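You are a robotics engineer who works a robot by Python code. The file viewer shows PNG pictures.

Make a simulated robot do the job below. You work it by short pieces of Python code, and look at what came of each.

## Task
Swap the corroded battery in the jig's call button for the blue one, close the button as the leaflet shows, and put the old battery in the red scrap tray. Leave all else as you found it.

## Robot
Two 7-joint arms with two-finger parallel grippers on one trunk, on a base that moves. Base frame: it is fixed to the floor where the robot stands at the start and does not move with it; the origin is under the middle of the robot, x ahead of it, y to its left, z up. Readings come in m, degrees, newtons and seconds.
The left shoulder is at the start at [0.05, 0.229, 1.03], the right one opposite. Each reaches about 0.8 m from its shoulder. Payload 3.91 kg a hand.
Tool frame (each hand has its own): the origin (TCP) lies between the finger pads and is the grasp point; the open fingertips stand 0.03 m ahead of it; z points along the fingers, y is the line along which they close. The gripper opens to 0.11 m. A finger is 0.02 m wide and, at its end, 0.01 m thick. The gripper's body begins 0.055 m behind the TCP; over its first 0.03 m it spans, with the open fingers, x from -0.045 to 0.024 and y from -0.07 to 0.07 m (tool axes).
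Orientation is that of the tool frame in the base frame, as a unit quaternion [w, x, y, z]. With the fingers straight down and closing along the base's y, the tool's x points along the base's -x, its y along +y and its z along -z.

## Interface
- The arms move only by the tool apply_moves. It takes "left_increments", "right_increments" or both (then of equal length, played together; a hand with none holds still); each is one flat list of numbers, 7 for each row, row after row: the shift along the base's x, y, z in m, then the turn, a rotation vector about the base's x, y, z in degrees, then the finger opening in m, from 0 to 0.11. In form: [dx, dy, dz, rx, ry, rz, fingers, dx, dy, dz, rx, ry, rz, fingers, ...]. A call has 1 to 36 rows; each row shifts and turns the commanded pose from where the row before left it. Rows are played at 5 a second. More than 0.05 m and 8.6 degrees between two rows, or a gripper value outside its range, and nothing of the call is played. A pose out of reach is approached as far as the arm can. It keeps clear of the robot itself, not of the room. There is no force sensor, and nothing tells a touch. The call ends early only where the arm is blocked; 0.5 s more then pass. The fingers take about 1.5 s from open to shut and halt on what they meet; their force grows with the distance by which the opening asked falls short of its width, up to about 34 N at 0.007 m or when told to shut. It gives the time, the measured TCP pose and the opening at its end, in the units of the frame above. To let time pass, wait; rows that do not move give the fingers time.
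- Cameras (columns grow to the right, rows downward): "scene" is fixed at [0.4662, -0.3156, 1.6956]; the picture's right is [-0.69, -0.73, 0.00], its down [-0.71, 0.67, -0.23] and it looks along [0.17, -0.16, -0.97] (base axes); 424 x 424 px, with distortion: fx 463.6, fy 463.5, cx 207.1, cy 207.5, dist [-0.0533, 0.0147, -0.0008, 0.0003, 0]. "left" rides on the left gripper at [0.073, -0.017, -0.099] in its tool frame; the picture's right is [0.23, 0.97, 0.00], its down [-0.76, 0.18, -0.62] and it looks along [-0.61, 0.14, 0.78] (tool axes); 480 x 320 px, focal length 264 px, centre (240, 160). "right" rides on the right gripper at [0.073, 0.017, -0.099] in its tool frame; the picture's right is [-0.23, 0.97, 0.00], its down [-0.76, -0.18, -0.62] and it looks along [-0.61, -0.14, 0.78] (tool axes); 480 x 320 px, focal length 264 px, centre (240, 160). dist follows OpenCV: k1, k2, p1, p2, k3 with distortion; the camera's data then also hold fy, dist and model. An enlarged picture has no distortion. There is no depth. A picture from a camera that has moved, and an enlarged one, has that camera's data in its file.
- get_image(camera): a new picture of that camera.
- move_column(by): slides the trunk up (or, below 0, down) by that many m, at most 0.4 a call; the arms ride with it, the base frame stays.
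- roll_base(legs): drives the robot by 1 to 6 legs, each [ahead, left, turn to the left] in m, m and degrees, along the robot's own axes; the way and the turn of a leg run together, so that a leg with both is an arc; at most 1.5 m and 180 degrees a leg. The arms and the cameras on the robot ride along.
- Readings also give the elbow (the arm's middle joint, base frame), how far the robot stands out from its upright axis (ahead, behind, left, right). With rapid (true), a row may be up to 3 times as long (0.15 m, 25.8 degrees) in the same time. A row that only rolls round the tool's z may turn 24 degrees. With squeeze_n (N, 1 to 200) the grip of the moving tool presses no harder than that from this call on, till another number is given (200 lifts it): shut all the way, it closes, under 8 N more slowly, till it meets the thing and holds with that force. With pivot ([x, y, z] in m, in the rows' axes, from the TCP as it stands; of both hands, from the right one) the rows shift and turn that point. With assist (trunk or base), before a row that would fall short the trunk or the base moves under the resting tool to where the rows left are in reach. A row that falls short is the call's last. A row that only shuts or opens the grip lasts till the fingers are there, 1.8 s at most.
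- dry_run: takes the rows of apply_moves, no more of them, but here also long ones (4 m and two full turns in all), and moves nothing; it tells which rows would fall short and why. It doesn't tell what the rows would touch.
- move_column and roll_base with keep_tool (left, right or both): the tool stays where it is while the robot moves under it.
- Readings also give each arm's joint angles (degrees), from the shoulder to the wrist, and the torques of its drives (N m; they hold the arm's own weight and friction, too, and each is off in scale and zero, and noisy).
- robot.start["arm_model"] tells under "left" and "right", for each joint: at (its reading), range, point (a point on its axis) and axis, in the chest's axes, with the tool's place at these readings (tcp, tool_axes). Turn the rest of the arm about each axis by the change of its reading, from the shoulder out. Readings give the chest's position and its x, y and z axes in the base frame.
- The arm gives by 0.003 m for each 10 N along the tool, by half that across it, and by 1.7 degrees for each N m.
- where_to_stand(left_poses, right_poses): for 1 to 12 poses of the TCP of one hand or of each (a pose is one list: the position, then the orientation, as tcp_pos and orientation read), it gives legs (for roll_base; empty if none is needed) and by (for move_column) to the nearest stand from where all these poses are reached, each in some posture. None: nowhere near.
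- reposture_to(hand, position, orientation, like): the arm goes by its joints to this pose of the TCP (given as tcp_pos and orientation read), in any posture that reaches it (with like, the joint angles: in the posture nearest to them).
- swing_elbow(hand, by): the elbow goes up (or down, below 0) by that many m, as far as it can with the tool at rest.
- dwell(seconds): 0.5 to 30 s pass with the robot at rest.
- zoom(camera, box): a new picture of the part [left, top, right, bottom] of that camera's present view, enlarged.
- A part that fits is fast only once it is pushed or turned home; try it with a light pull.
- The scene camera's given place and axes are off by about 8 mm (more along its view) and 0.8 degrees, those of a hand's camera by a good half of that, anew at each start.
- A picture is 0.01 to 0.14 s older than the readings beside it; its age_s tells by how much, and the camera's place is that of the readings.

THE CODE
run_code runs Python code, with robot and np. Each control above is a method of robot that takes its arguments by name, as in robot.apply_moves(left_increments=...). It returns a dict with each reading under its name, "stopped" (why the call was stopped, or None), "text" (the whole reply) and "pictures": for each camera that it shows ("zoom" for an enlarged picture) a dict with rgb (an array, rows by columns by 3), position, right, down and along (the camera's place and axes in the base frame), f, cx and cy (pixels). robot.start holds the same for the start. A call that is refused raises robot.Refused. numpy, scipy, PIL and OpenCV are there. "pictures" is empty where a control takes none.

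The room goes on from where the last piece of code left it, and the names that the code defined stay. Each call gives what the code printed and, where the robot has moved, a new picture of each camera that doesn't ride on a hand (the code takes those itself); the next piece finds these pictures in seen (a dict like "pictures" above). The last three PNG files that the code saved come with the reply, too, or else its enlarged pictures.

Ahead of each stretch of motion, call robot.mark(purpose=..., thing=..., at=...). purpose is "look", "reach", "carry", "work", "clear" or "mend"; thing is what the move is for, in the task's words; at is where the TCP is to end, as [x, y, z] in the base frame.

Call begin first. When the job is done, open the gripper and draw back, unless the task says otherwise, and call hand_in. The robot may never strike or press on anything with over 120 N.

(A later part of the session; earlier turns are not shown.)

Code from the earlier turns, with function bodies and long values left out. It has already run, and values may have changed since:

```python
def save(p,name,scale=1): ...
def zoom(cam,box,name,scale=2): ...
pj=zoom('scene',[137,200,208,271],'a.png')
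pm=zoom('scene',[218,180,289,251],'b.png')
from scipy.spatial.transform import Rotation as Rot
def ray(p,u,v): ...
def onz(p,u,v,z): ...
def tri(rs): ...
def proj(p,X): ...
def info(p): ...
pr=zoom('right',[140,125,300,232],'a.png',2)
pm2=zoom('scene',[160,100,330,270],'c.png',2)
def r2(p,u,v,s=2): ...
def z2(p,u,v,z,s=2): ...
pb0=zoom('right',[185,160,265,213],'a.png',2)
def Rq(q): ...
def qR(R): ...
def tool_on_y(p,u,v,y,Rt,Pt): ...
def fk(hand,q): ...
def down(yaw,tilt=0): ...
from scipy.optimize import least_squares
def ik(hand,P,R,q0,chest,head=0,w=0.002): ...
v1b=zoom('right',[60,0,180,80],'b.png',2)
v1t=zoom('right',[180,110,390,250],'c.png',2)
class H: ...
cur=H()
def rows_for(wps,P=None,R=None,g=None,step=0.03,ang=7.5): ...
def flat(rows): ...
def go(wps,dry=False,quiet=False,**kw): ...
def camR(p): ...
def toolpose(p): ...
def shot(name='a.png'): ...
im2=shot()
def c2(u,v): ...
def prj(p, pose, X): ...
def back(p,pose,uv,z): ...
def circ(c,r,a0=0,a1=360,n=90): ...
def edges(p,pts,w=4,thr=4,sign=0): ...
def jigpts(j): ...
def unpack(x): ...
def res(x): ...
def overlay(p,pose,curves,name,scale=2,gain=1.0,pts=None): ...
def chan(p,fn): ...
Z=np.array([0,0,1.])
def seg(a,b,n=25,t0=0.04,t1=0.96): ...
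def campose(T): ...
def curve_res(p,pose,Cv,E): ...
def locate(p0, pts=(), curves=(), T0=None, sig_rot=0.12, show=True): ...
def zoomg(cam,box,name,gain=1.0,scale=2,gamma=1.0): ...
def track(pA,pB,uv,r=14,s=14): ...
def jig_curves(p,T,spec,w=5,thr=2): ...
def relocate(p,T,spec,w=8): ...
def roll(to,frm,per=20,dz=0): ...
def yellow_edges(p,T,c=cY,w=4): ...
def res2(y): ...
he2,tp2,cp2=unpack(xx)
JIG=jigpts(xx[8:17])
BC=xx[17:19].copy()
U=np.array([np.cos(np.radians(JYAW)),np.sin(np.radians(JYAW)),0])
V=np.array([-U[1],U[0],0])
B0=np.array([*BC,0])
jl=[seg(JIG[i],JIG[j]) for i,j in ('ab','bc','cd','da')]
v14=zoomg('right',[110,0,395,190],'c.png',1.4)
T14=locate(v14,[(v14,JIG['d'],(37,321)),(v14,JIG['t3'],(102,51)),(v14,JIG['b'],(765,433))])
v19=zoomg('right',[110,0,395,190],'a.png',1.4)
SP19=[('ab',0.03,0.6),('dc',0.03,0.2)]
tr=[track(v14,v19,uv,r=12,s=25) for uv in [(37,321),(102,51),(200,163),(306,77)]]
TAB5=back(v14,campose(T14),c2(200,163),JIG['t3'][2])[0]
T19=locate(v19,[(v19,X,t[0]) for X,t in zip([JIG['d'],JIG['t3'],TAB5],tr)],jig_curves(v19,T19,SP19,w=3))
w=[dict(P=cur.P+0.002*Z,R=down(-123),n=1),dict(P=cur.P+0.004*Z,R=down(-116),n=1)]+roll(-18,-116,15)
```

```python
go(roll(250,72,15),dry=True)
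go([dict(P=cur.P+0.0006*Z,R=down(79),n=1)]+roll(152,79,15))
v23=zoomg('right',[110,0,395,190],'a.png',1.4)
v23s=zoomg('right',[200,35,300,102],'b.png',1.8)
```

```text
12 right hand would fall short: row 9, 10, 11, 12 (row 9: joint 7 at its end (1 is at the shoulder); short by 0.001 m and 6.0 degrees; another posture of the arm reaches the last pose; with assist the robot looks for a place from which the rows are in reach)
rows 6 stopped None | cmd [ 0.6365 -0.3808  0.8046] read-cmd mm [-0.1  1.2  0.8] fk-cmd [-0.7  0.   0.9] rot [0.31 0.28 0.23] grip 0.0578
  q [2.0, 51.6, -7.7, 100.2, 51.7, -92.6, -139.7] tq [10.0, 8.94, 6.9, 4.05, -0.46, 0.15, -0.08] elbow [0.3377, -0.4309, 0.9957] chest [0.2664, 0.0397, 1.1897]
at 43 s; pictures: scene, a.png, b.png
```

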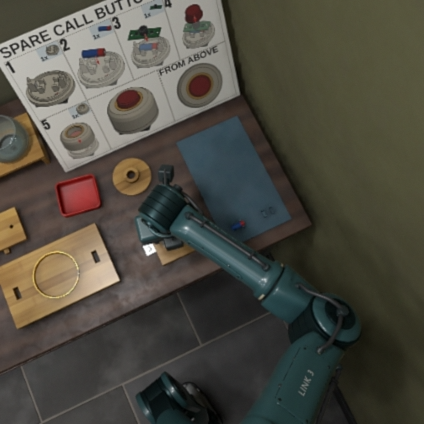

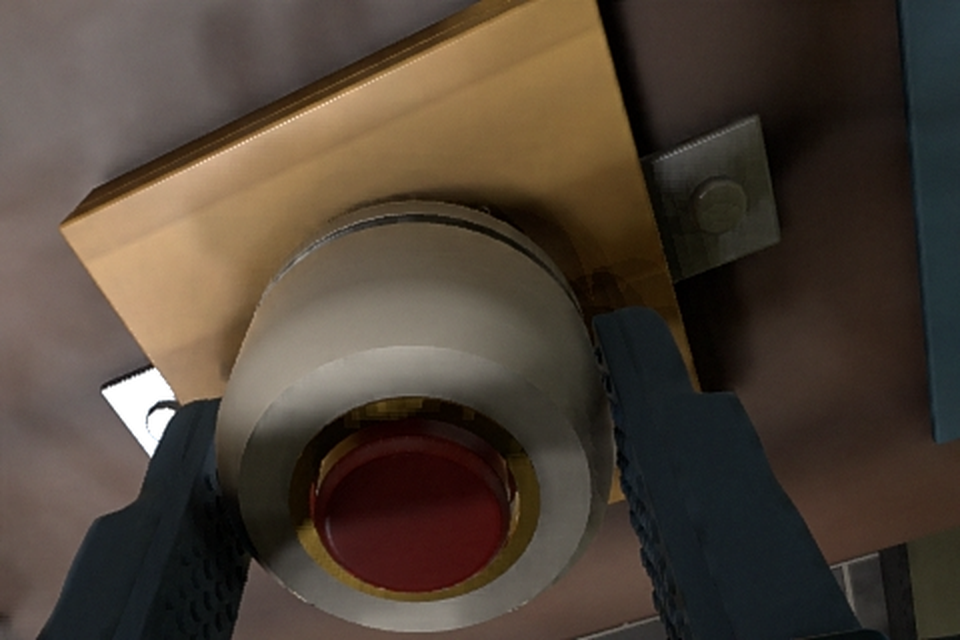

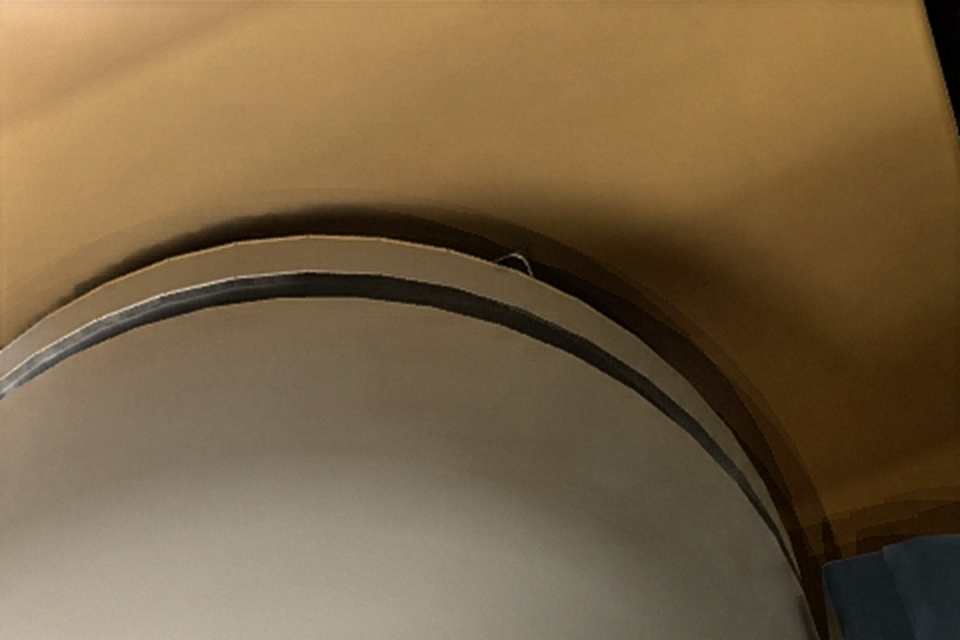

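```python
T23=locate(v23,[(v23,JIG['a'],(59,228)),(v23,JIG['t2'],(759,115)),(v23,JIG['t1'],(779,241)),(v23,JIG['t4'],(102,389))])
go([dict(P=cur.P-0.0042*Z,n=2),dict(g=0.074,n=1)]+roll(-50,152,23))
v24=zoomg('right',[110,0,395,190],'a.png',1.4)
```

```text
tool [ 0.637  -0.38    0.8049] true-cmd mm [0.57 0.8  0.26] rot-cmd [0.35 0.45 0.22] uv mm [0.48 0.07] res [ 0.2 -0.7 -0.9  1.1  1.1 -1.2 -0.3  0.8] rms 0.65
rows 12 stopped None | cmd [ 0.6365 -0.3808  0.8004] read-cmd mm [-1.   0.4  0.9] fk-cmd [-1.9  0.   0.4] rot [ 0.21 -0.1  -0.31] grip 0.074
  q [10.8, 7.1, 29.5, 100.2, 1.0, -113.1, 20.1] tq [8.76, 3.65, -0.61, 6.48, -0.04, -0.05, -0.05] elbow [0.3892, -0.2372, 0.8915] chest [0.2664, 0.0397, 1.1894]
at 46 s; pictures: scene, a.png
```

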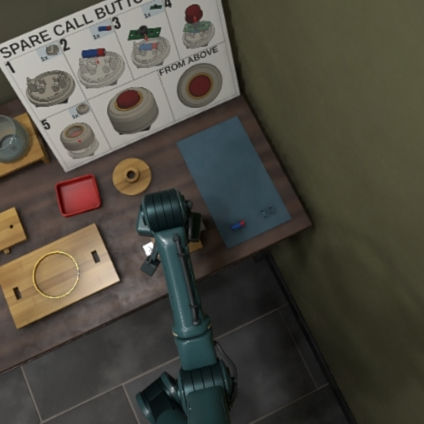

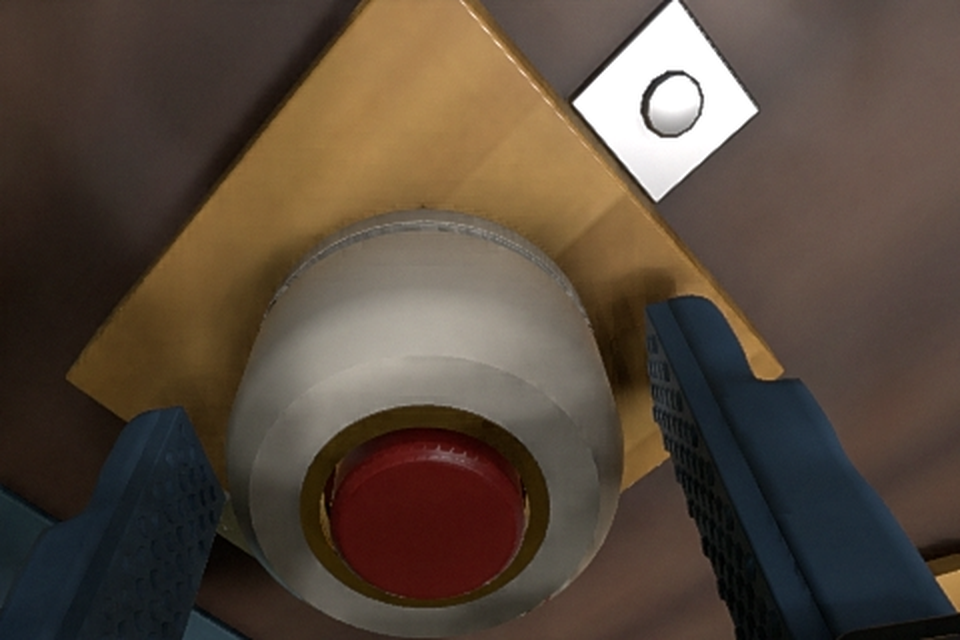

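```python
pts=[(v24,JIG['c'],(65,377)),(v24,JIG['t4'],(759,110)),(v24,JIG['a'],(785,375))]
T24=locate(v24,pts)
T24=locate(v24,pts,jig_curves(v24,T24,[('cb',0.02,0.12),('ba',0.52,0.65)],w=3))
cY=circ([*BC,0.7937+0.0045],0.0176,n=300)
E=yellow_edges(v24,T24,cY,w=5); X=back(v24,campose(T24),E,0.7937+0.0045)
def fitcirc(X):
    s=least_squares(lambda c:(np.linalg.norm(X[:,:2]-c[:2],axis=1)-c[2])*1e3,[*X[:,:2].mean(0),0.01],loss='soft_l1',f_scale=0.1,x_scale=1e-3); return s.x,np.sqrt(np.mean(s.fun**2))
def uv(P): r=np.array([P[0],P[1],0])-B0; return np.round([r@U*1e3,r@V*1e3],2)
c,e=fitcirc(X); print(uv(c),c[2],e)
```

```text
tool [ 0.6355 -0.3796  0.7999] true-cmd mm [-0.93  1.21 -0.5 ] rot-cmd [ 0.27 -0.02 -0.17] uv mm [-1.07  0.01] res [-0.1  1.1  0.7  0.2 -0.7 -2.2] rms 0.82
tool [ 0.6355 -0.3796  0.7998] true-cmd mm [-0.96  1.19 -0.57] rot-cmd [ 0.28 -0.01 -0.17] uv mm [-1.08 -0.02] res [ 0.   1.3  1.1  0.3 -0.4 -2. ] rms 0.61
[-0.6   0.92] 0.017166873015352902 0.08157696429575677
at 46 s; pictures: none, as the robot has not moved
```

```python
go([dict(P=cur.P+0.0008*U+0.0002*V,g=0.064),dict(g=0.0)],squeeze_n=20)
v25=robot.zoom(camera='right',box=[110,0,395,190])['pictures']['zoom']
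P0=cur.P.copy()
go([dict(P=P0+0.002*Z,R=down(-43),n=1),dict(P=P0+0.004*Z,R=down(-36),n=1)]+roll(60,-36,16)+[dict(P=P0+0.004*Z-0.0005*U,R=down(66),n=1),dict(R=down(72),n=1)])
v26=zoomg('right',[110,0,395,190],'a.png',1.4)
v26s=zoomg('right',[200,35,300,102],'b.png',1.8)
```

```text
rows 2 stopped None | cmd [ 0.6373 -0.3809  0.8004] read-cmd mm [-1.3  0.3  0.6] fk-cmd [-1.6  0.   0.1] rot [ 0.21 -0.1   0.46] grip 0.0582
  q [10.9, 7.3, 29.3, 99.9, 1.2, -113.0, 19.7] tq [9.56, 3.97, -0.42, 6.19, -0.06, -0.1, -0.02] elbow [0.39, -0.2397, 0.892] chest [0.2664, 0.0398, 1.1894]
rows 10 stopped None | cmd [ 0.6368 -0.3807  0.8044] read-cmd mm [-1.  -0.1 -0.4] fk-cmd [ 0.4 -1.  -0.2] rot [-0.35 -0.11  0.02] grip 0.0579
  q [1.5, 36.1, 6.0, 100.3, 36.6, -103.3, -71.2] tq [7.76, 6.37, 4.29, 5.65, -0.06, -0.15, 0.03] elbow [0.3424, -0.3719, 0.9385] chest [0.2673, 0.0396, 1.1893]
at 50 s; pictures: scene, a.png, b.png
```

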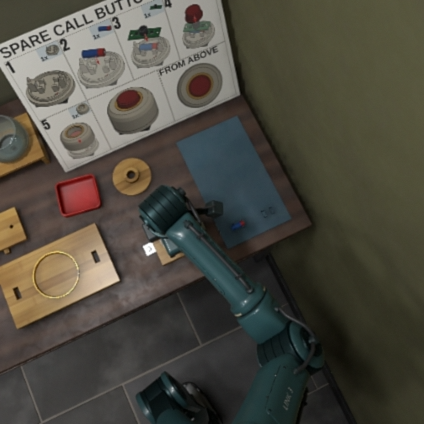

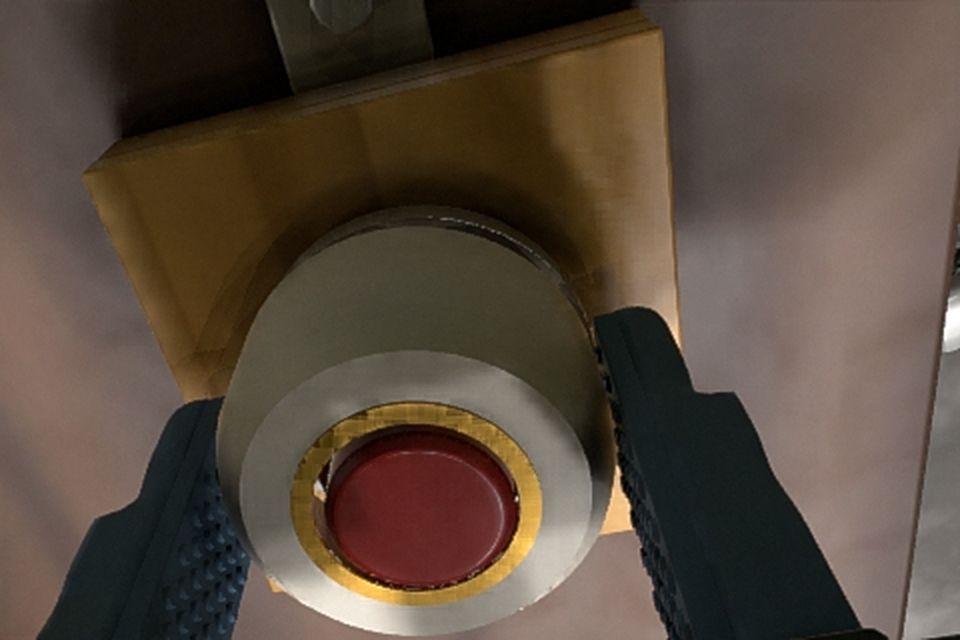

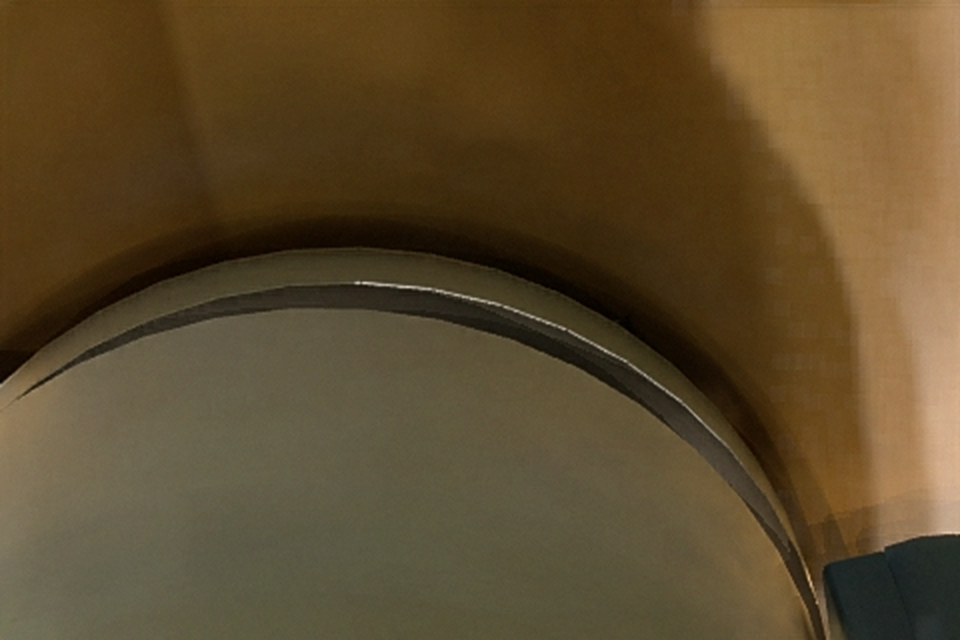

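```python
pts=[(v26,JIG['b'],(82,176)),(v26,JIG['c'],(664,29)),(v26,JIG['a'],(275,592))]
T26=locate(v26,pts)
# cover in tool frame
E=yellow_edges(v26,T26,circ([T26[0][0],T26[0][1],T26[0][2]-0.0015],0.0176,n=300),w=6)
for dz in (-0.003,-0.002,-0.001,0):
    c,e=fitcirc(back(v26,campose(T26),E,T26[0][2]+dz)); print(dz,uv(c),c[2],e)
```

```text
tool [ 0.637  -0.3816  0.803 ] true-cmd mm [ 0.18 -0.82 -1.39] rot-cmd [-0.18 -0.04  0.26] uv mm [ 0.91 -1.39] res [ 0.5 -0.4 -0.4 -0.2 -0.1  1.2] rms 0.45
-0.003 [ 1.15 -1.15] 0.01749161763235638 0.04683339523355102
-0.002 [ 0.95 -1.87] 0.017315365290310164 0.04636086703585835
-0.001 [ 0.76 -2.59] 0.01713911267061801 0.04588835469792711
0 [ 0.56 -3.31] 0.016962859769829614 0.04541585820519898
at 50 s; pictures: none, as the robot has not moved
```

```python
def rayT(p,cpose,u,v):
    q=c2(u,v); d=cpose[1].apply([(q[0]-p['cx'])/p['f'],(q[1]-p['cy'])/p['f'],1]); return cpose[0],d/np.linalg.norm(d)
X,e=tri([rayT(pr,cp2['0'],821,273),rayT(v23,campose(T23),936,442)]); print('mat nl',X,uv(X),e)
X,e=tri([rayT(v1t,cp2['1'],88,303),rayT(im2,cp2['2'],180,270)]); print('mat fl',X,uv(X),e)
X,e=tri([rayT(pb0,cp2['0'],768,364),rayT(v1b,cp2['1'],742,55)]); print('bat',X,uv(X),e)
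X,e=tri([rayT(pb0,cp2['0'],270,382),rayT(v1b,cp2['1'],214,94)]); print('cradle top',X,uv(X),e)
X,e=tri([rayT(pr,cp2['0'],74,122),r2(pm2,754,622)]); print('table corner',X,uv(X),e)
for z in (0.738,0.74): print(uv(back(pr,cp2['0'],c2(223,237),z)[0]),uv(back(pr,cp2['0'],c2(74,122),z)[0]))
def W(u,v,z): return B0+u*U+v*V+z*Z
def jac(q):
    p,r,_=fk('right',q); J=np.zeros((6,7))
    for i in range(7):
        dq=np.array(q,float); dq[i]+=0.01; p1,r1,_=fk('right',dq); J[:3,i]=(p1-p)/np.radians(0.01); J[3:,i]=(r1*r.inv()).as_rotvec()/np.radians(0.01)
    return p,r,J
def simarm(wps):
    a=cur.a; q=np.array(a['right_joint angles']); C=Rot.from_matrix(np.array(a['chest axes']).T); c0=np.array(a['chest position'])
    P,R,g=cur.P.copy(),cur.R,cur.g
    for w in wps:
        rows,_,_,g=rows_for([w],P,R,g)
        for r_ in rows:
            P=P+r_[:3]; R=Rot.from_rotvec(r_[3:6],degrees=True)*R
            for k in range(2):
                p,r,J=jac(q); e=np.r_[C.inv().apply(P-c0)-p,(C.inv()*R*r.inv()).as_rotvec()]; q=q+np.degrees(np.linalg.pinv(J)@e)
        el=C.apply(fk('right',q)[2][3])+c0; print(np.round(q),np.round(el,3),'v',round(el@V,3),'u',round(el@U,3))
simarm([dict(P=W(0,0,0.85)),dict(P=W(0.125,-0.13,0.82)),dict(P=W(0.125,-0.13,0.775)),dict(P=W(0.052,-0.165,0.775)),dict(P=W(-0.037,-0.133,0.78),R=down(72,25)),dict(P=W(0,0,0.8),R=down(72,25)),dict(P=W(0.165,0.145,0.79),R=down(72,25))])
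```

```text
mat nl [ 0.5426 -0.4445  0.7391] [-69.8  -90.15] [0.0001, 0.0001]
mat fl [ 0.7953 -0.5264  0.732 ] [195.84 -90.94] [0.0008, 0.0008]
bat [ 0.5627 -0.4924  0.7502] [ -36.03 -129.59] [0.0002, 0.0002]
cradle top [ 0.5518 -0.5563  0.7498] [ -26.83 -193.78] [0.0004, 0.0004]
table corner [ 0.4505 -0.6011  0.7498] [-109.61 -267.42] [0.0009, 0.0009]
[ -68.32 -239.91] [-100.71 -272.47]
[ -70.01 -239.43] [-102.2  -271.78]
[   4.   38.    8.  105.   40. -111.  -69.] [ 0.35  -0.382  0.948] v -0.257 u 0.45
[ 31.  44.  -1.  54.  37. -93. -96.] [ 0.447 -0.407  1.01 ] v -0.251 u 0.55
[ 32.  42.  -2.  45.  36. -86. -99.] [ 0.456 -0.396  1.004] v -0.238 u 0.555
[  9.  47.   9.  66.  44. -89. -96.] [ 0.367 -0.42   0.987] v -0.288 u 0.478
[-13.  47.   6.  99.  24. -96. -70.] [ 0.286 -0.418  0.98 ] v -0.31 u 0.4
[   8.   37.  -12.  100.   16. -111.  -62.] [ 0.37  -0.372  0.943] v -0.241 u 0.466
[ 52.  11. -28.  36.   6. -94. -65.] [ 0.568 -0.24   1.014] v -0.056 u 0.614
at 50 s; pictures: none, as the robot has not moved
```

```python
COV=W(0.122,-0.132,0.7745)
robot.mark(purpose='carry',thing="call button's cover",at=list(map(float,COV)))
P0=cur.P-0.0007*U+0.0008*V
go([dict(P=P0+0.004*Z,n=1),dict(P=P0+0.016*Z,n=2),dict(P=P0+0.046*Z,n=2)])
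v27=zoomg('right',[110,0,395,190],'a.png',1.4)
```

```text
rows 5 stopped None | cmd [ 0.6364 -0.3798  0.8504] read-cmd mm [-2.5  2.  -2.6] fk-cmd [-1.6  2.  -1.7] rot [-0.35 -0.11 -0.07] grip 0.0579
  q [2.4, 44.3, 3.4, 105.7, 46.0, -105.8, -63.6] tq [8.11, 6.73, 5.35, 4.05, -0.03, -0.13, -0.02] elbow [0.3461, -0.4065, 0.9712] chest [0.2666, 0.0405, 1.19]
at 52 s; pictures: scene, a.png
```

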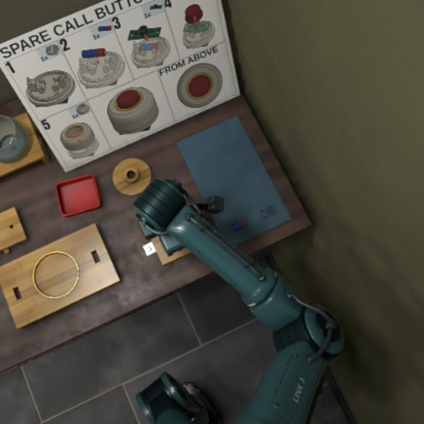

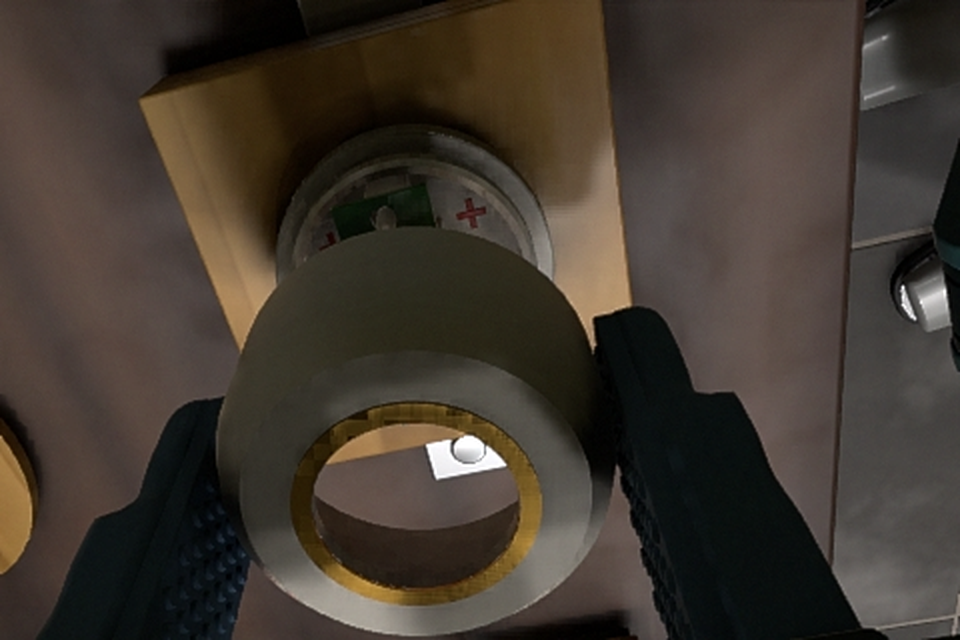

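```python
go([dict(P=W(0.05,-0.054,0.85)),dict(P=W(0.105,-0.114,0.825)),dict(P=COV+0.022*Z,n=2),dict(P=COV+0.006*Z,n=1),dict(P=COV,n=2)])
v28=zoomg('right',[110,0,395,190],'a.png',1.4)
sj=zoomg('scene',[150,208,200,258],'b.png',1.3)
```

```text
rows 11 stopped None | cmd [ 0.7124 -0.5429  0.7745] read-cmd mm [ 0.6  0.7 -0.3] fk-cmd [ 0.1  1.  -0.3] rot [-0.35 -0.11 -0.07] grip 0.0579
  q [32.0, 45.6, -11.0, 46.3, 44.3, -83.1, -95.8] tq [11.97, 8.53, 3.32, 4.57, -0.16, -0.06, 0.01] elbow [0.4488, -0.4089, 1.014] chest [0.2667, 0.0405, 1.1895]
at 54 s; pictures: scene, a.png, b.png
```

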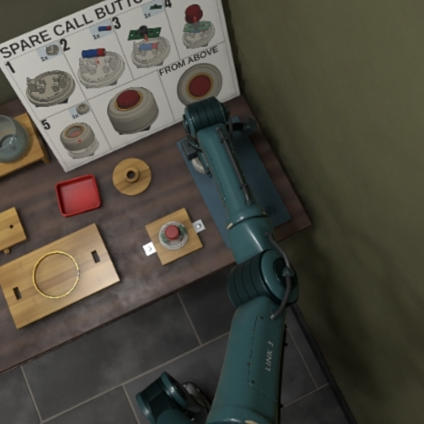

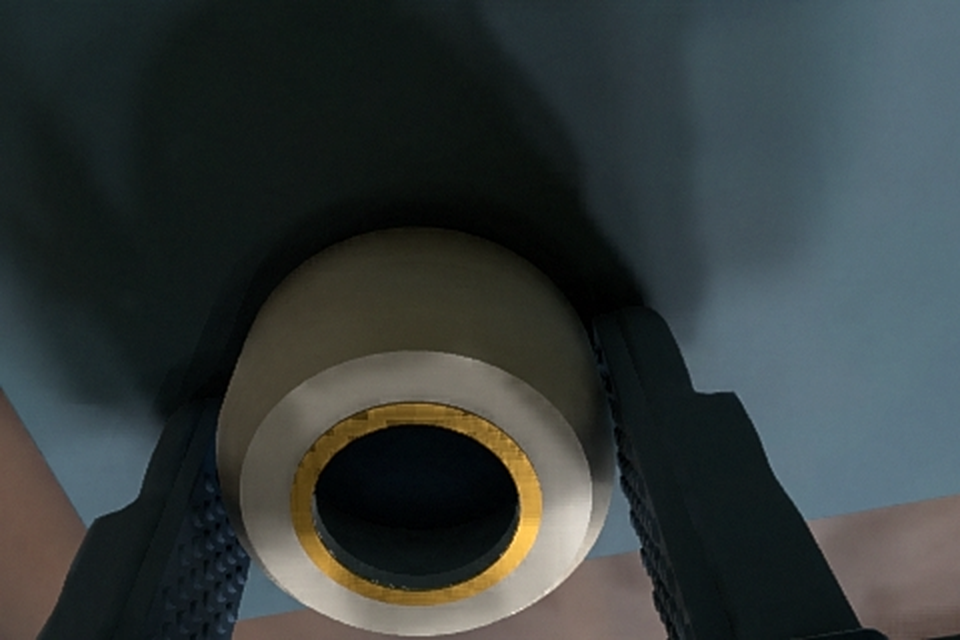

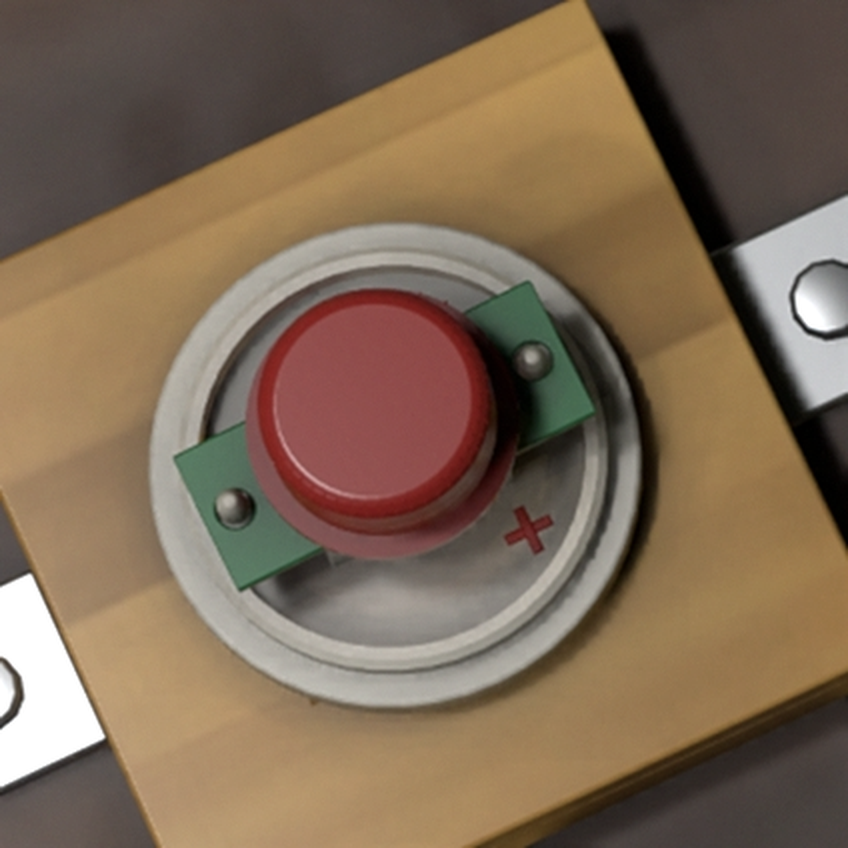

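```python
robot.mark(purpose='clear',thing="call button's cover",at=list(map(float,COV+0.045*Z)))
go([dict(P=COV-0.001*Z,n=1),dict(g=0.074,n=1)])
v29=zoomg('right',[110,0,395,190],'c.png',1.4)
robot.mark(purpose='reach',thing="red cap",at=list(map(float,W(0,0,0.82))))
go([dict(P=COV+0.045*Z,n=2),dict(P=W(0.09,-0.10,0.848),g=0.065),dict(P=W(0.02,-0.022,0.853),g=0.048),dict(P=W(0,0,0.845),g=0.044,n=2)])
v30=zoomg('right',[110,0,395,190],'a.png',1.4)
v30s=zoomg('right',[175,30,315,135],'b.png',1.4)
```

```text
rows 2 stopped None | cmd [ 0.7124 -0.5429  0.7735] read-cmd mm [1.3 0.6 0. ] fk-cmd [-0.2  0.9 -0.2] rot [-0.35 -0.11 -0.07] grip 0.0739
  q [32.1, 45.5, -11.0, 46.0, 44.2, -83.0, -96.0] tq [11.48, 8.11, 3.24, 4.46, -0.14, -0.04, -0.01] elbow [0.4488, -0.4089, 1.014] chest [0.2666, 0.0405, 1.1895]
rows 10 stopped None | cmd [ 0.6366 -0.38    0.845 ] read-cmd mm [ 0.6  0.2 -1.2] fk-cmd [-0.4  1.1 -1.3] rot [0.03 0.16 0.02] grip 0.0445
  q [2.5, 50.2, -1.9, 104.6, 51.4, -100.4, -59.6] tq [8.82, 7.88, 5.66, 3.52, 0.04, -0.15, -0.06] elbow [0.3442, -0.4291, 0.9941] chest [0.2666, 0.0405, 1.1903]
at 57 s; pictures: scene, c.png, a.png, b.png
```

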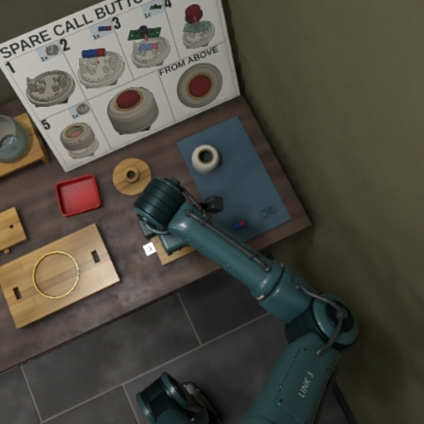

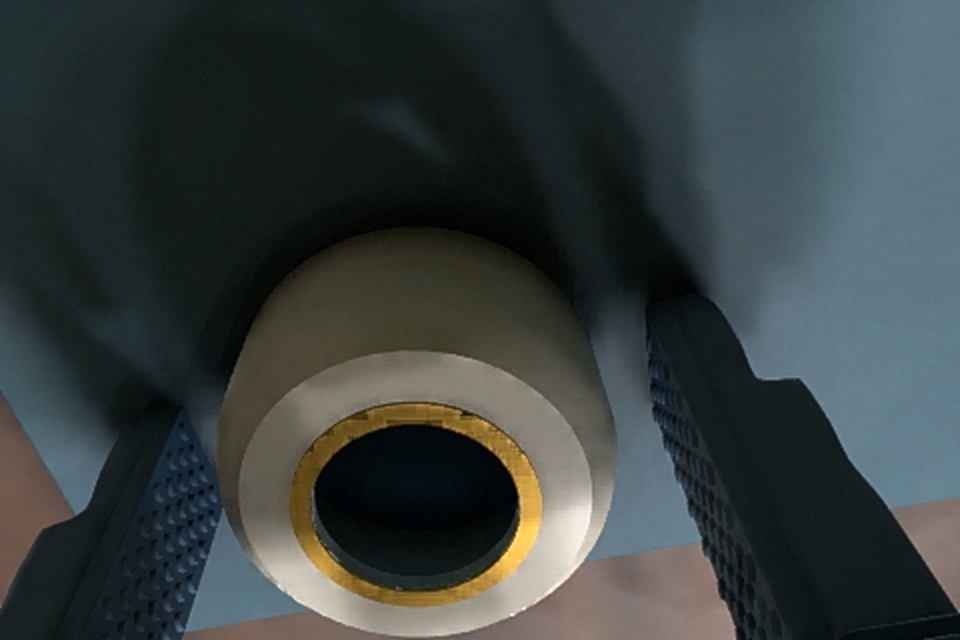

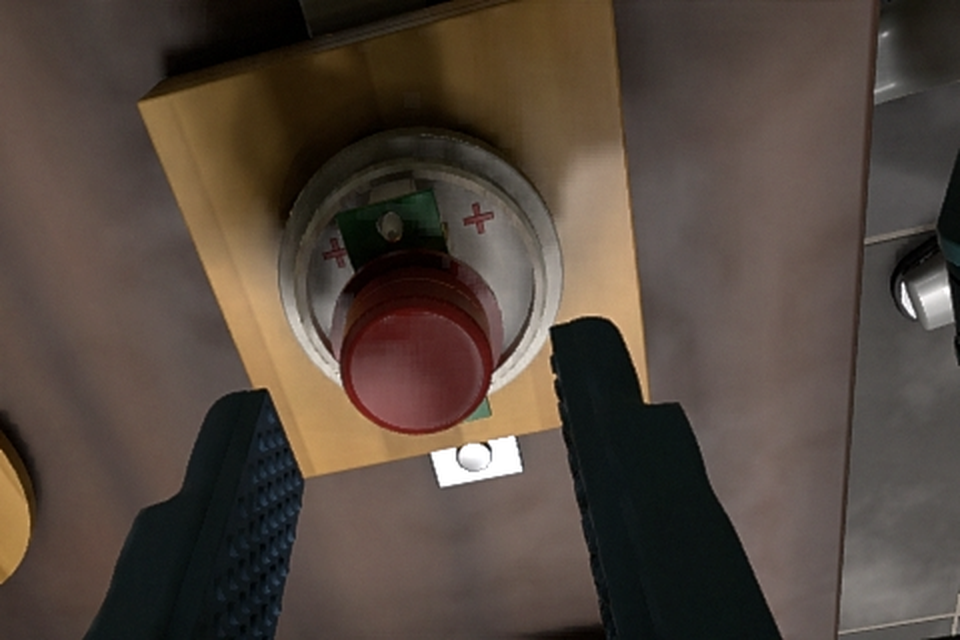

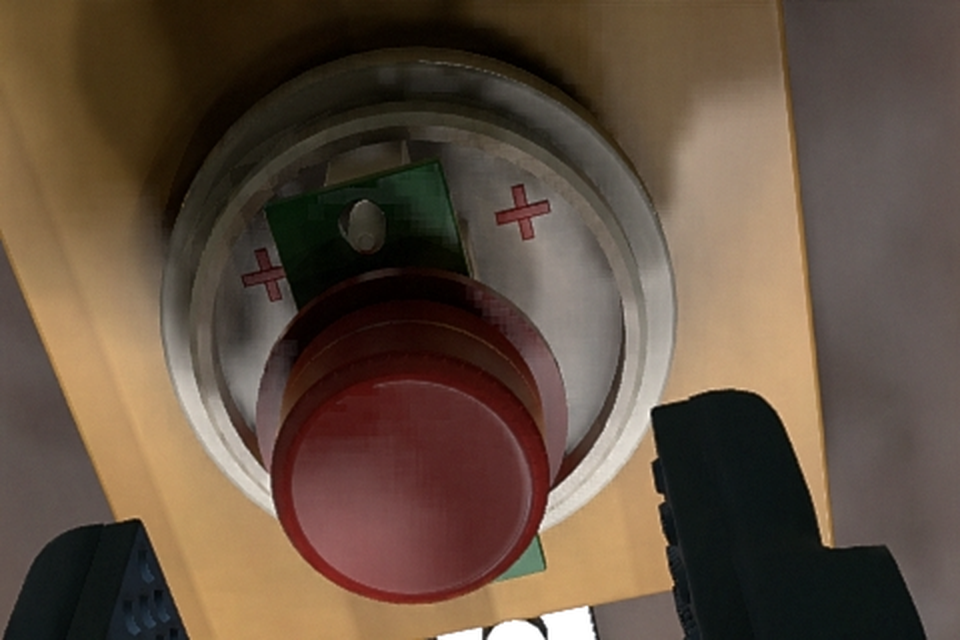

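```python
pts=[(v30,JIG['b'],(137,102)),(v30,JIG['a'],(306,478)),(v30,JIG['t4'],(441,488)),(v30,JIG['t3'],(524,473))]
T30=locate(v30,pts)
T30=locate(v30,pts,jig_curves(v30,T30,[('cd',0.25,0.8),('ba',0.05,0.7),('da',0.3,0.4)],w=3))
C30=campose(T30)
# scene camera pose refit
sobs=[(pj,JIG['a'],(95,311)),(pj,JIG['b'],(567,93)),(pj,JIG['c'],(783,556)),(pj,JIG['d'],(306,779)),(pj,JIG['t1'],(817,343)),(pj,JIG['t2'],(762,230)),(pj,JIG['t3'],(121,667)),(pj,JIG['t4'],(68,550)),(pm,W(-0.0698,-0.0902,0.7391),(118,824)),(pm2,W(-0.0692,-0.2397,0.7391),(655,591))]
def sres(d):
    pose=(pj['position']+d[:3],Rot.from_rotvec(d[3:])*camR(pj))
    return np.r_[np.concatenate([(prj(p,pose,X)-c2(*q))/0.5 for p,X,q in sobs]),d[:3]/0.008,d[3:]/np.radians(0.8)]
s=least_squares(sres,np.zeros(6),x_scale=1e-3); SC=(pj['position']+s.x[:3],Rot.from_rotvec(s.x[3:])*camR(pj)); print(s.x,np.round(s.fun,1))
def tr2(a,b,name):
    X,e=tri([rayT(*a),rayT(*b)]); print(name,uv(X),round(X[2],4),e); return X
bd1=tr2((sj,SC,528,281),(v30s,C30,266,205),'board far-right')
bd2=tr2((sj,SC,597,412),(v30s,C30,440,160),'board near-right')
bd3=tr2((sj,SC,242,591),(v30s,C30,546,570),'board near-left')
tr2((sj,SC,529,530),(v30s,C30,523,212),'plus')
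tr2((sj,SC,532,355),(v30s,C30,367,241),'pin')
def circ2(obsl,c0,r0,ws=(5,3),thr=3):
    c=np.r_[c0,r0]
    for w in ws:
        Es=[edges(p,prj(p,pose,circ(c[:3],c[3],a0,a1,60)),w=w,thr=thr) for p,pose,a0,a1 in obsl]
        f=lambda c: np.concatenate([(np.linalg.norm(back(p,pose,E,c[2])[:,:2]-c[:2],axis=1)-c[3])*1e3 for (p,pose,_,_),E in zip(obsl,Es)])
        s=least_squares(f,c,loss='cauchy',f_scale=0.1,x_scale=1e-3); c=s.x
    print('circle',uv(c),c[2:],np.sqrt(np.mean(s.fun**2)),[len(E) for E in Es]); return c
tr2((sj,SC,373,402),(v30s,C30,411,487),'cap top')
ov=[circ(W(0,0,0.801),0.0115),circ(W(0,0,0.7995),0.0135),circ(W(0,0,0.786),0.016),circ(W(0,0,0.7625),0.0296)]
overlay(v30s,C30,ov,'a.png',gain=1.5); overlay(sj,SC,ov,'b.png',gain=1.2);
```

```text
tool [ 0.6374 -0.3792  0.8428] true-cmd mm [ 0.82  0.73 -2.24] rot-cmd [-0.    0.13 -0.07] uv mm [0.56 0.95] res [  0.6  -0.1 -11.    2.5   0.6  -0.1  -0.2  -1. ] rms 3.03
tool [ 0.6367 -0.3793  0.8438] true-cmd mm [ 0.15  0.7  -1.2 ] rot-cmd [-0.07  0.13 -0.1 ] uv mm [-0.07  0.71] res [ -0.    1.1 -12.    1.9  -0.8  -0.6  -1.9  -1.5] rms 1.37
[ 0.0065 -0.0098 -0.0027  0.0041 -0.0013  0.0059] [-0.2 -1.5 -1.3  0.5  1.  -1.5 -0.2 -0.1  0.2  1.2  0.1 -1.   0.2  1.3
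  0.7  0.1 -0.5  0.9 -0.3  0.3  0.8 -1.2 -0.3  0.3 -0.1  0.4]
board far-right [ 10.02 -23.05] 0.7805 [0.0004, 0.0004]
board near-right [ -7.96 -23.87] 0.7825 [0.0002, 0.0002]
board near-left [-9.28 22.67] 0.7824 [0.0, 0.0]
plus [-14.18 -11.06] 0.7643 [0.0002, 0.0002]
pin [  0.37 -19.66] 0.7876 [0.0004, 0.0004]
cap top [ 0.64 -0.43] 0.8013 [0.0003, 0.0003]
at 57 s; pictures: a.png, b.png
```

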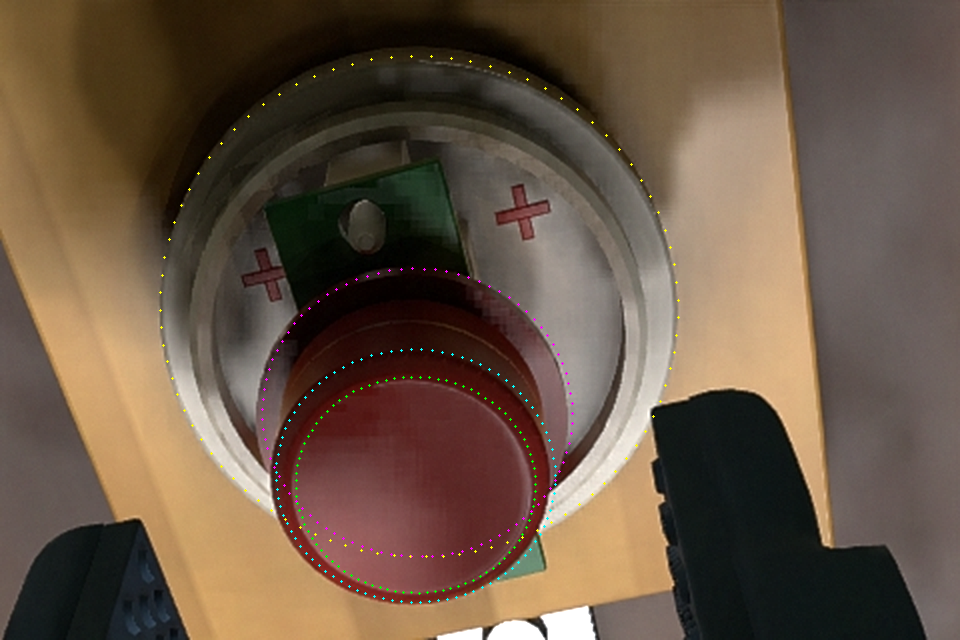

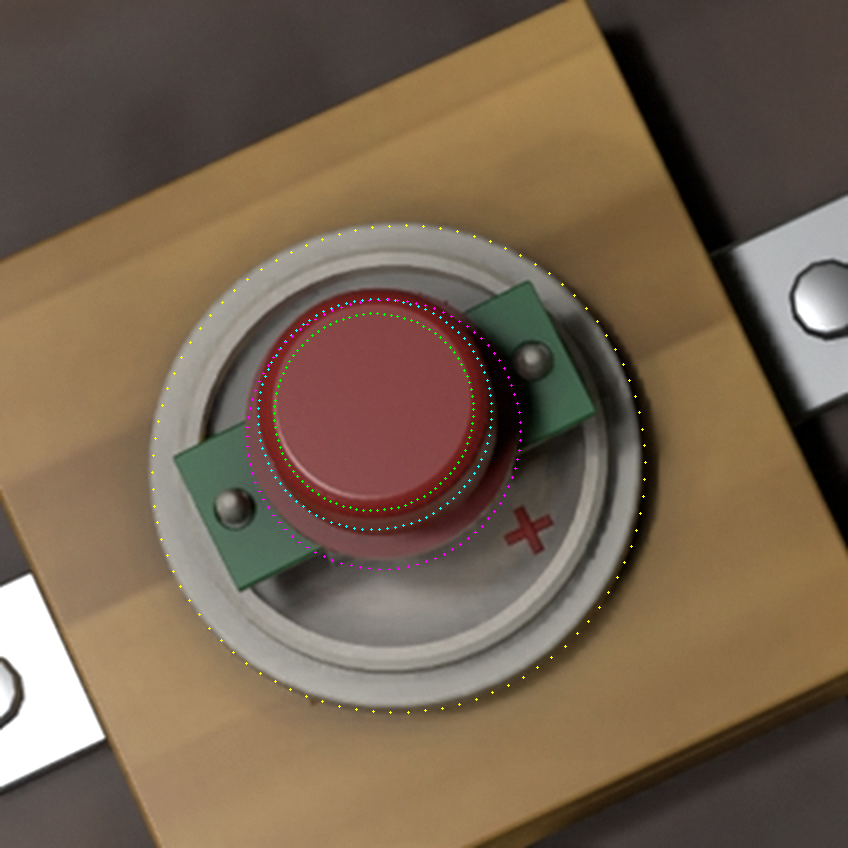

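```python
go([dict(P=W(0.0006,-0.0009,0.8215),g=0.038,n=3)])
v31=zoomg('right',[110,0,395,190],'a.png',1.4)
def autoloc(p,Tg,spec,ws=(7,4,2.5),pts=()):
    T=(np.array(Tg),toolpose(p)[1])
    for w in ws: T=locate(p,pts,jig_curves(p,T,spec,w=w),T0=T,show=(w==ws[-1]))
    return T
```

```text
rows 3 stopped None | cmd [ 0.6369 -0.381   0.8215] read-cmd mm [-1.8  1.9  0.5] fk-cmd [-0.8  2.2 -0.3] rot [0.03 0.16 0.02] grip 0.038
  q [1.7, 49.1, -3.5, 102.3, 49.6, -97.2, -60.6] tq [8.75, 7.78, 5.3, 4.03, -0.07, -0.12, 0.0] elbow [0.3392, -0.4242, 0.9875] chest [0.2666, 0.0405, 1.1903]
at 58 s; pictures: scene, a.png
```

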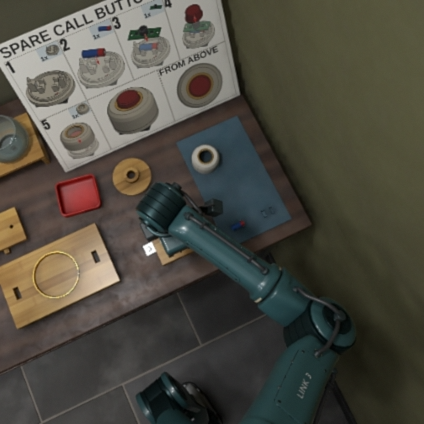

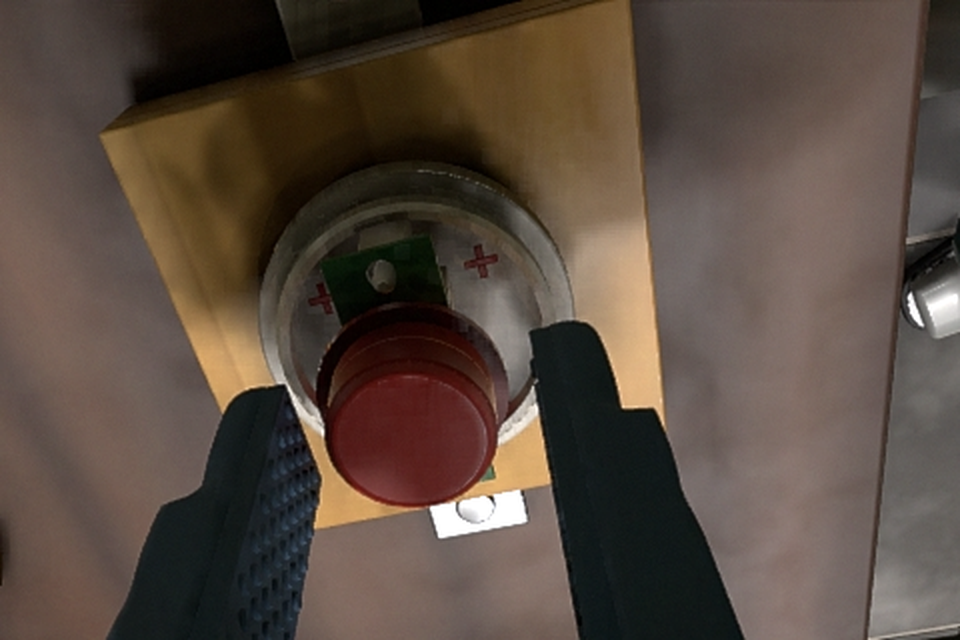

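```python
pts=[(v31,JIG['b'],(99,135)),(v31,JIG['t4'],(438,539)),(v31,JIG['t3'],(528,522))]
T31=locate(v31,pts)
T31=autoloc(v31,T31[0],[('cd',0.15,0.7),('ba',0.05,0.55),('da',0.3,0.42),('da',0.8,0.95)],ws=(3,2),pts=pts)
cc=circ2([(sj,SC,0,360),(v30s,C30,0,360),(v31,campose(T31),0,360)],W(0.0007,-0.0004,0.8016),0.0115,ws=(2,1.5),thr=2)
overlay(v31,campose(T31),[circ(cc[:3],cc[3]),circ([cc[0],cc[1],0.787],0.016)]+jl,'a.png',gain=1.5);
```

```text
tool [ 0.6364 -0.3791  0.8207] true-cmd mm [-0.44  1.92 -0.77] rot-cmd [ 0.01  0.15 -0.05] uv mm [-0.41  0.8 ] res [ 0.  -0.1  0.7 -0.1 -0.8  0.3] rms 0.32
tool [ 0.6362 -0.3791  0.8211] true-cmd mm [-0.63  1.94 -0.39] rot-cmd [-0.01  0.14 -0.05] uv mm [-0.59  0.75] res [ 0.  -0.1  0.2 -0.5 -1.4 -0.1] rms 0.28
circle [ 1.02 -0.33] [0.8014 0.0115] 0.1172843132618635 [45, 25, 25]
at 58 s; pictures: a.png
```

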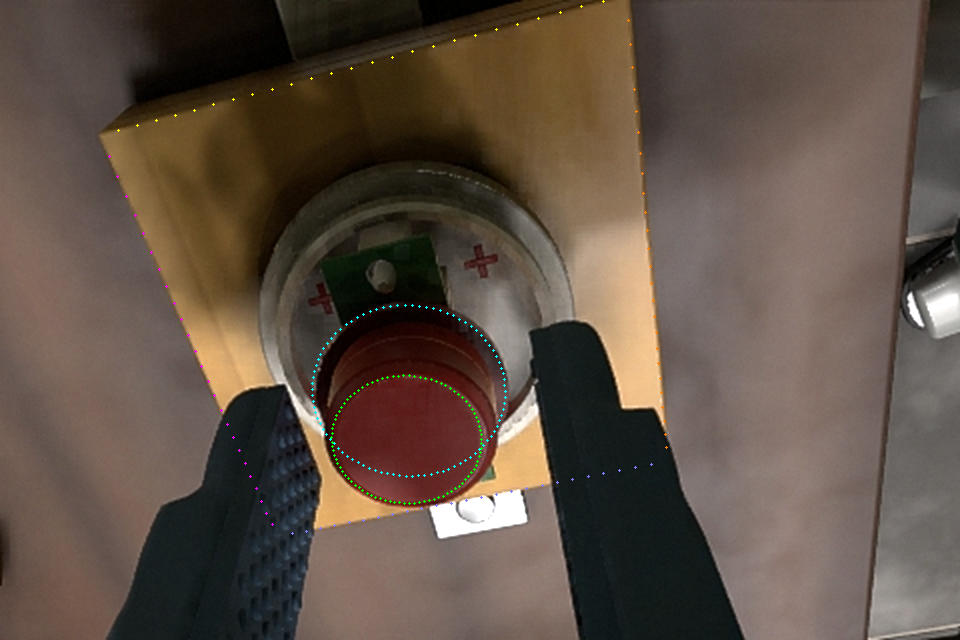

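```python
go([dict(P=cur.P+0.0012*U-0.001*V,g=0.032),dict(g=0.0)],squeeze_n=10)
v32=zoomg('right',[110,0,395,190],'a.png',1.4)
P_cap=cur.P.copy()
CAPS=W(0.052,-0.165,0.775)
robot.mark(purpose='carry',thing="red cap",at=list(map(float,CAPS)))
go([dict(P=cur.P+0.005*Z,n=2)])
v33=zoomg('right',[110,0,395,190],'b.png',1.4)
```

```text
rows 2 stopped None | cmd [ 0.6377 -0.3823  0.8215] read-cmd mm [-0.4  1.8 -0.5] fk-cmd [-0.9  2.3  0.1] rot [0.03 0.16 0.02] grip 0.0262
  q [1.9, 49.2, -3.5, 102.0, 49.8, -97.2, -60.9] tq [8.26, 7.66, 5.27, 4.47, -0.13, -0.11, -0.01] elbow [0.3405, -0.4215, 0.9865] chest [0.2666, 0.0405, 1.1903]
rows 2 stopped None | cmd [ 0.6377 -0.3823  0.8265] read-cmd mm [-1.6  1.2  0.2] fk-cmd [-1.4  0.9  1.1] rot [0.03 0.16 0.02] grip 0.0262
  q [1.8, 49.7, -2.9, 102.7, 50.3, -97.8, -60.6] tq [8.36, 7.89, 5.54, 4.26, 0.01, -0.15, -0.02] elbow [0.3421, -0.4233, 0.9891] chest [0.2666, 0.0405, 1.1903]
at 60 s; pictures: scene, a.png, b.png
```

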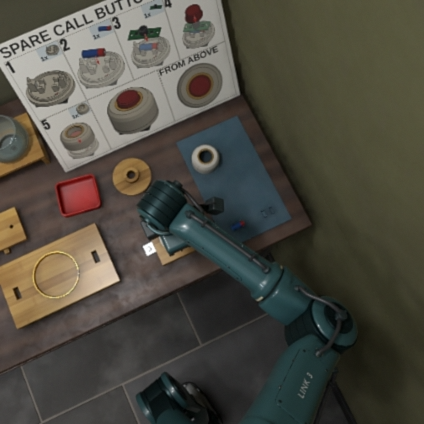

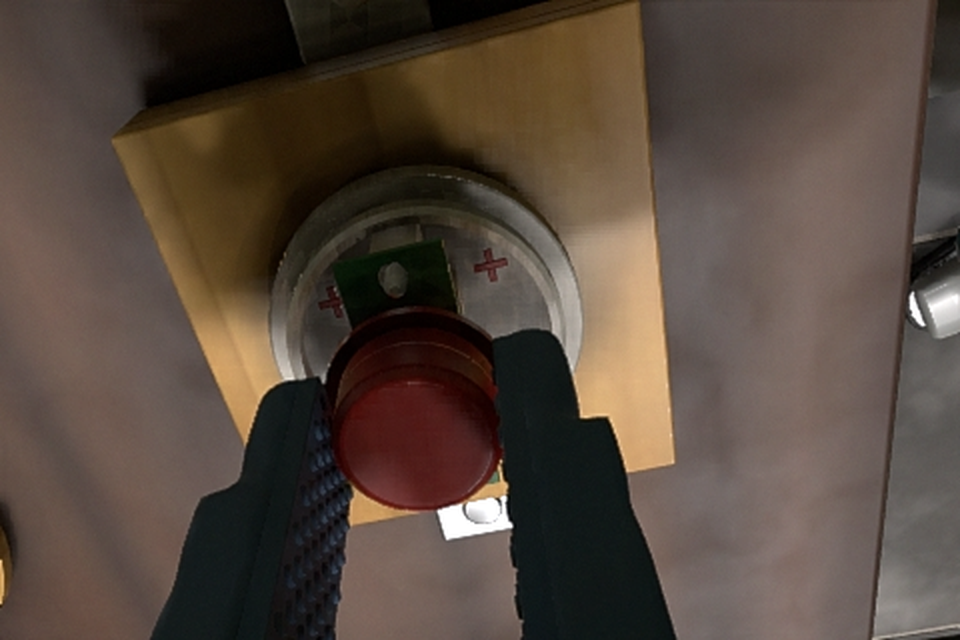

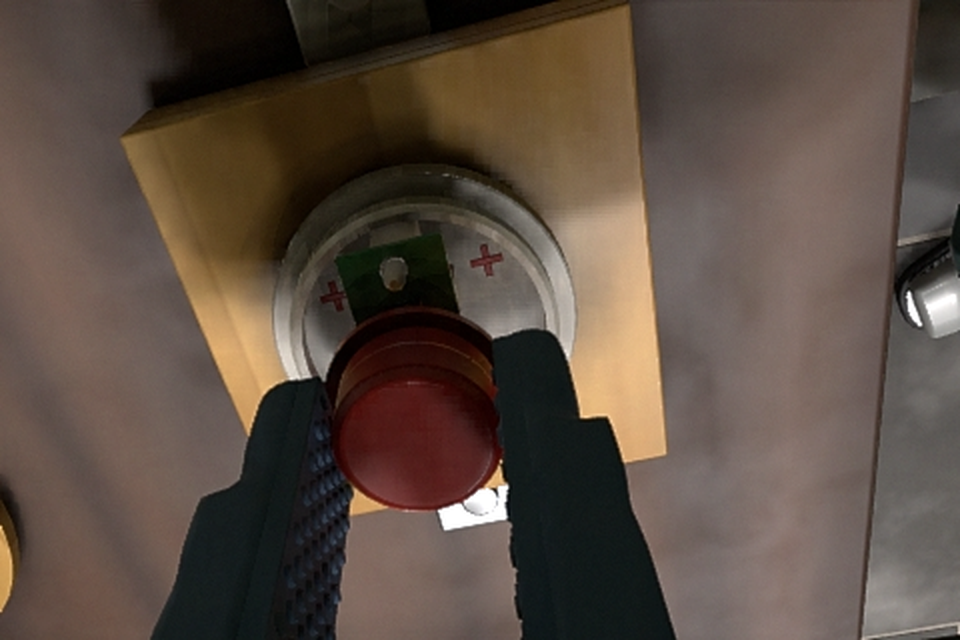

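```python
pts=[(v32,JIG['b'],(111,139)),(v32,JIG['t4'],(446,541)),(v32,JIG['d'],(675,464))]
T32=locate(v32,pts); T32=autoloc(v32,T32[0],[('cd',0.1,0.9),('ba',0.05,0.6)],ws=(3,2),pts=pts)
go([dict(P=cur.P+0.022*Z,n=2),dict(P=W(0.012,-0.04,0.853)),dict(P=W(0.045,-0.14,0.82)),dict(P=CAPS+0.02*Z,n=2),dict(P=CAPS+0.005*Z,n=1),dict(P=CAPS+0.0005*Z,n=2)])
v34=zoomg('right',[110,0,395,190],'a.png',1.6)
sj2=zoomg('scene',[150,208,200,258],'b.png',1.3)
```

```text
tool [ 0.6375 -0.3807  0.8209] true-cmd mm [-0.19  1.6  -5.58] rot-cmd [ 0.07  0.12 -0.05] uv mm [ 1.13 -0.44] res [-0.2  0.4 -0.2 -0.4  0.4 -0.1] rms 0.25
tool [ 0.6373 -0.3808  0.8213] true-cmd mm [-0.35  1.55 -5.16] rot-cmd [ 0.03  0.12 -0.04] uv mm [ 0.99 -0.54] res [ 0.2  0.5 -0.6 -0.7 -0.4 -0.4] rms 0.32
rows 13 stopped None | cmd [ 0.6357 -0.553   0.7755] read-cmd mm [0.4 0.6 1. ] fk-cmd [-0.8  0.2  0.8] rot [0.03 0.16 0.02] grip 0.0262
  q [8.7, 54.4, -1.8, 65.6, 54.5, -83.1, -91.0] tq [8.69, 9.59, 4.32, 2.53, -0.29, 0.17, -0.06] elbow [0.3609, -0.4414, 1.0135] chest [0.2663, 0.0408, 1.1903]
at 63 s; pictures: scene, a.png, b.png
```

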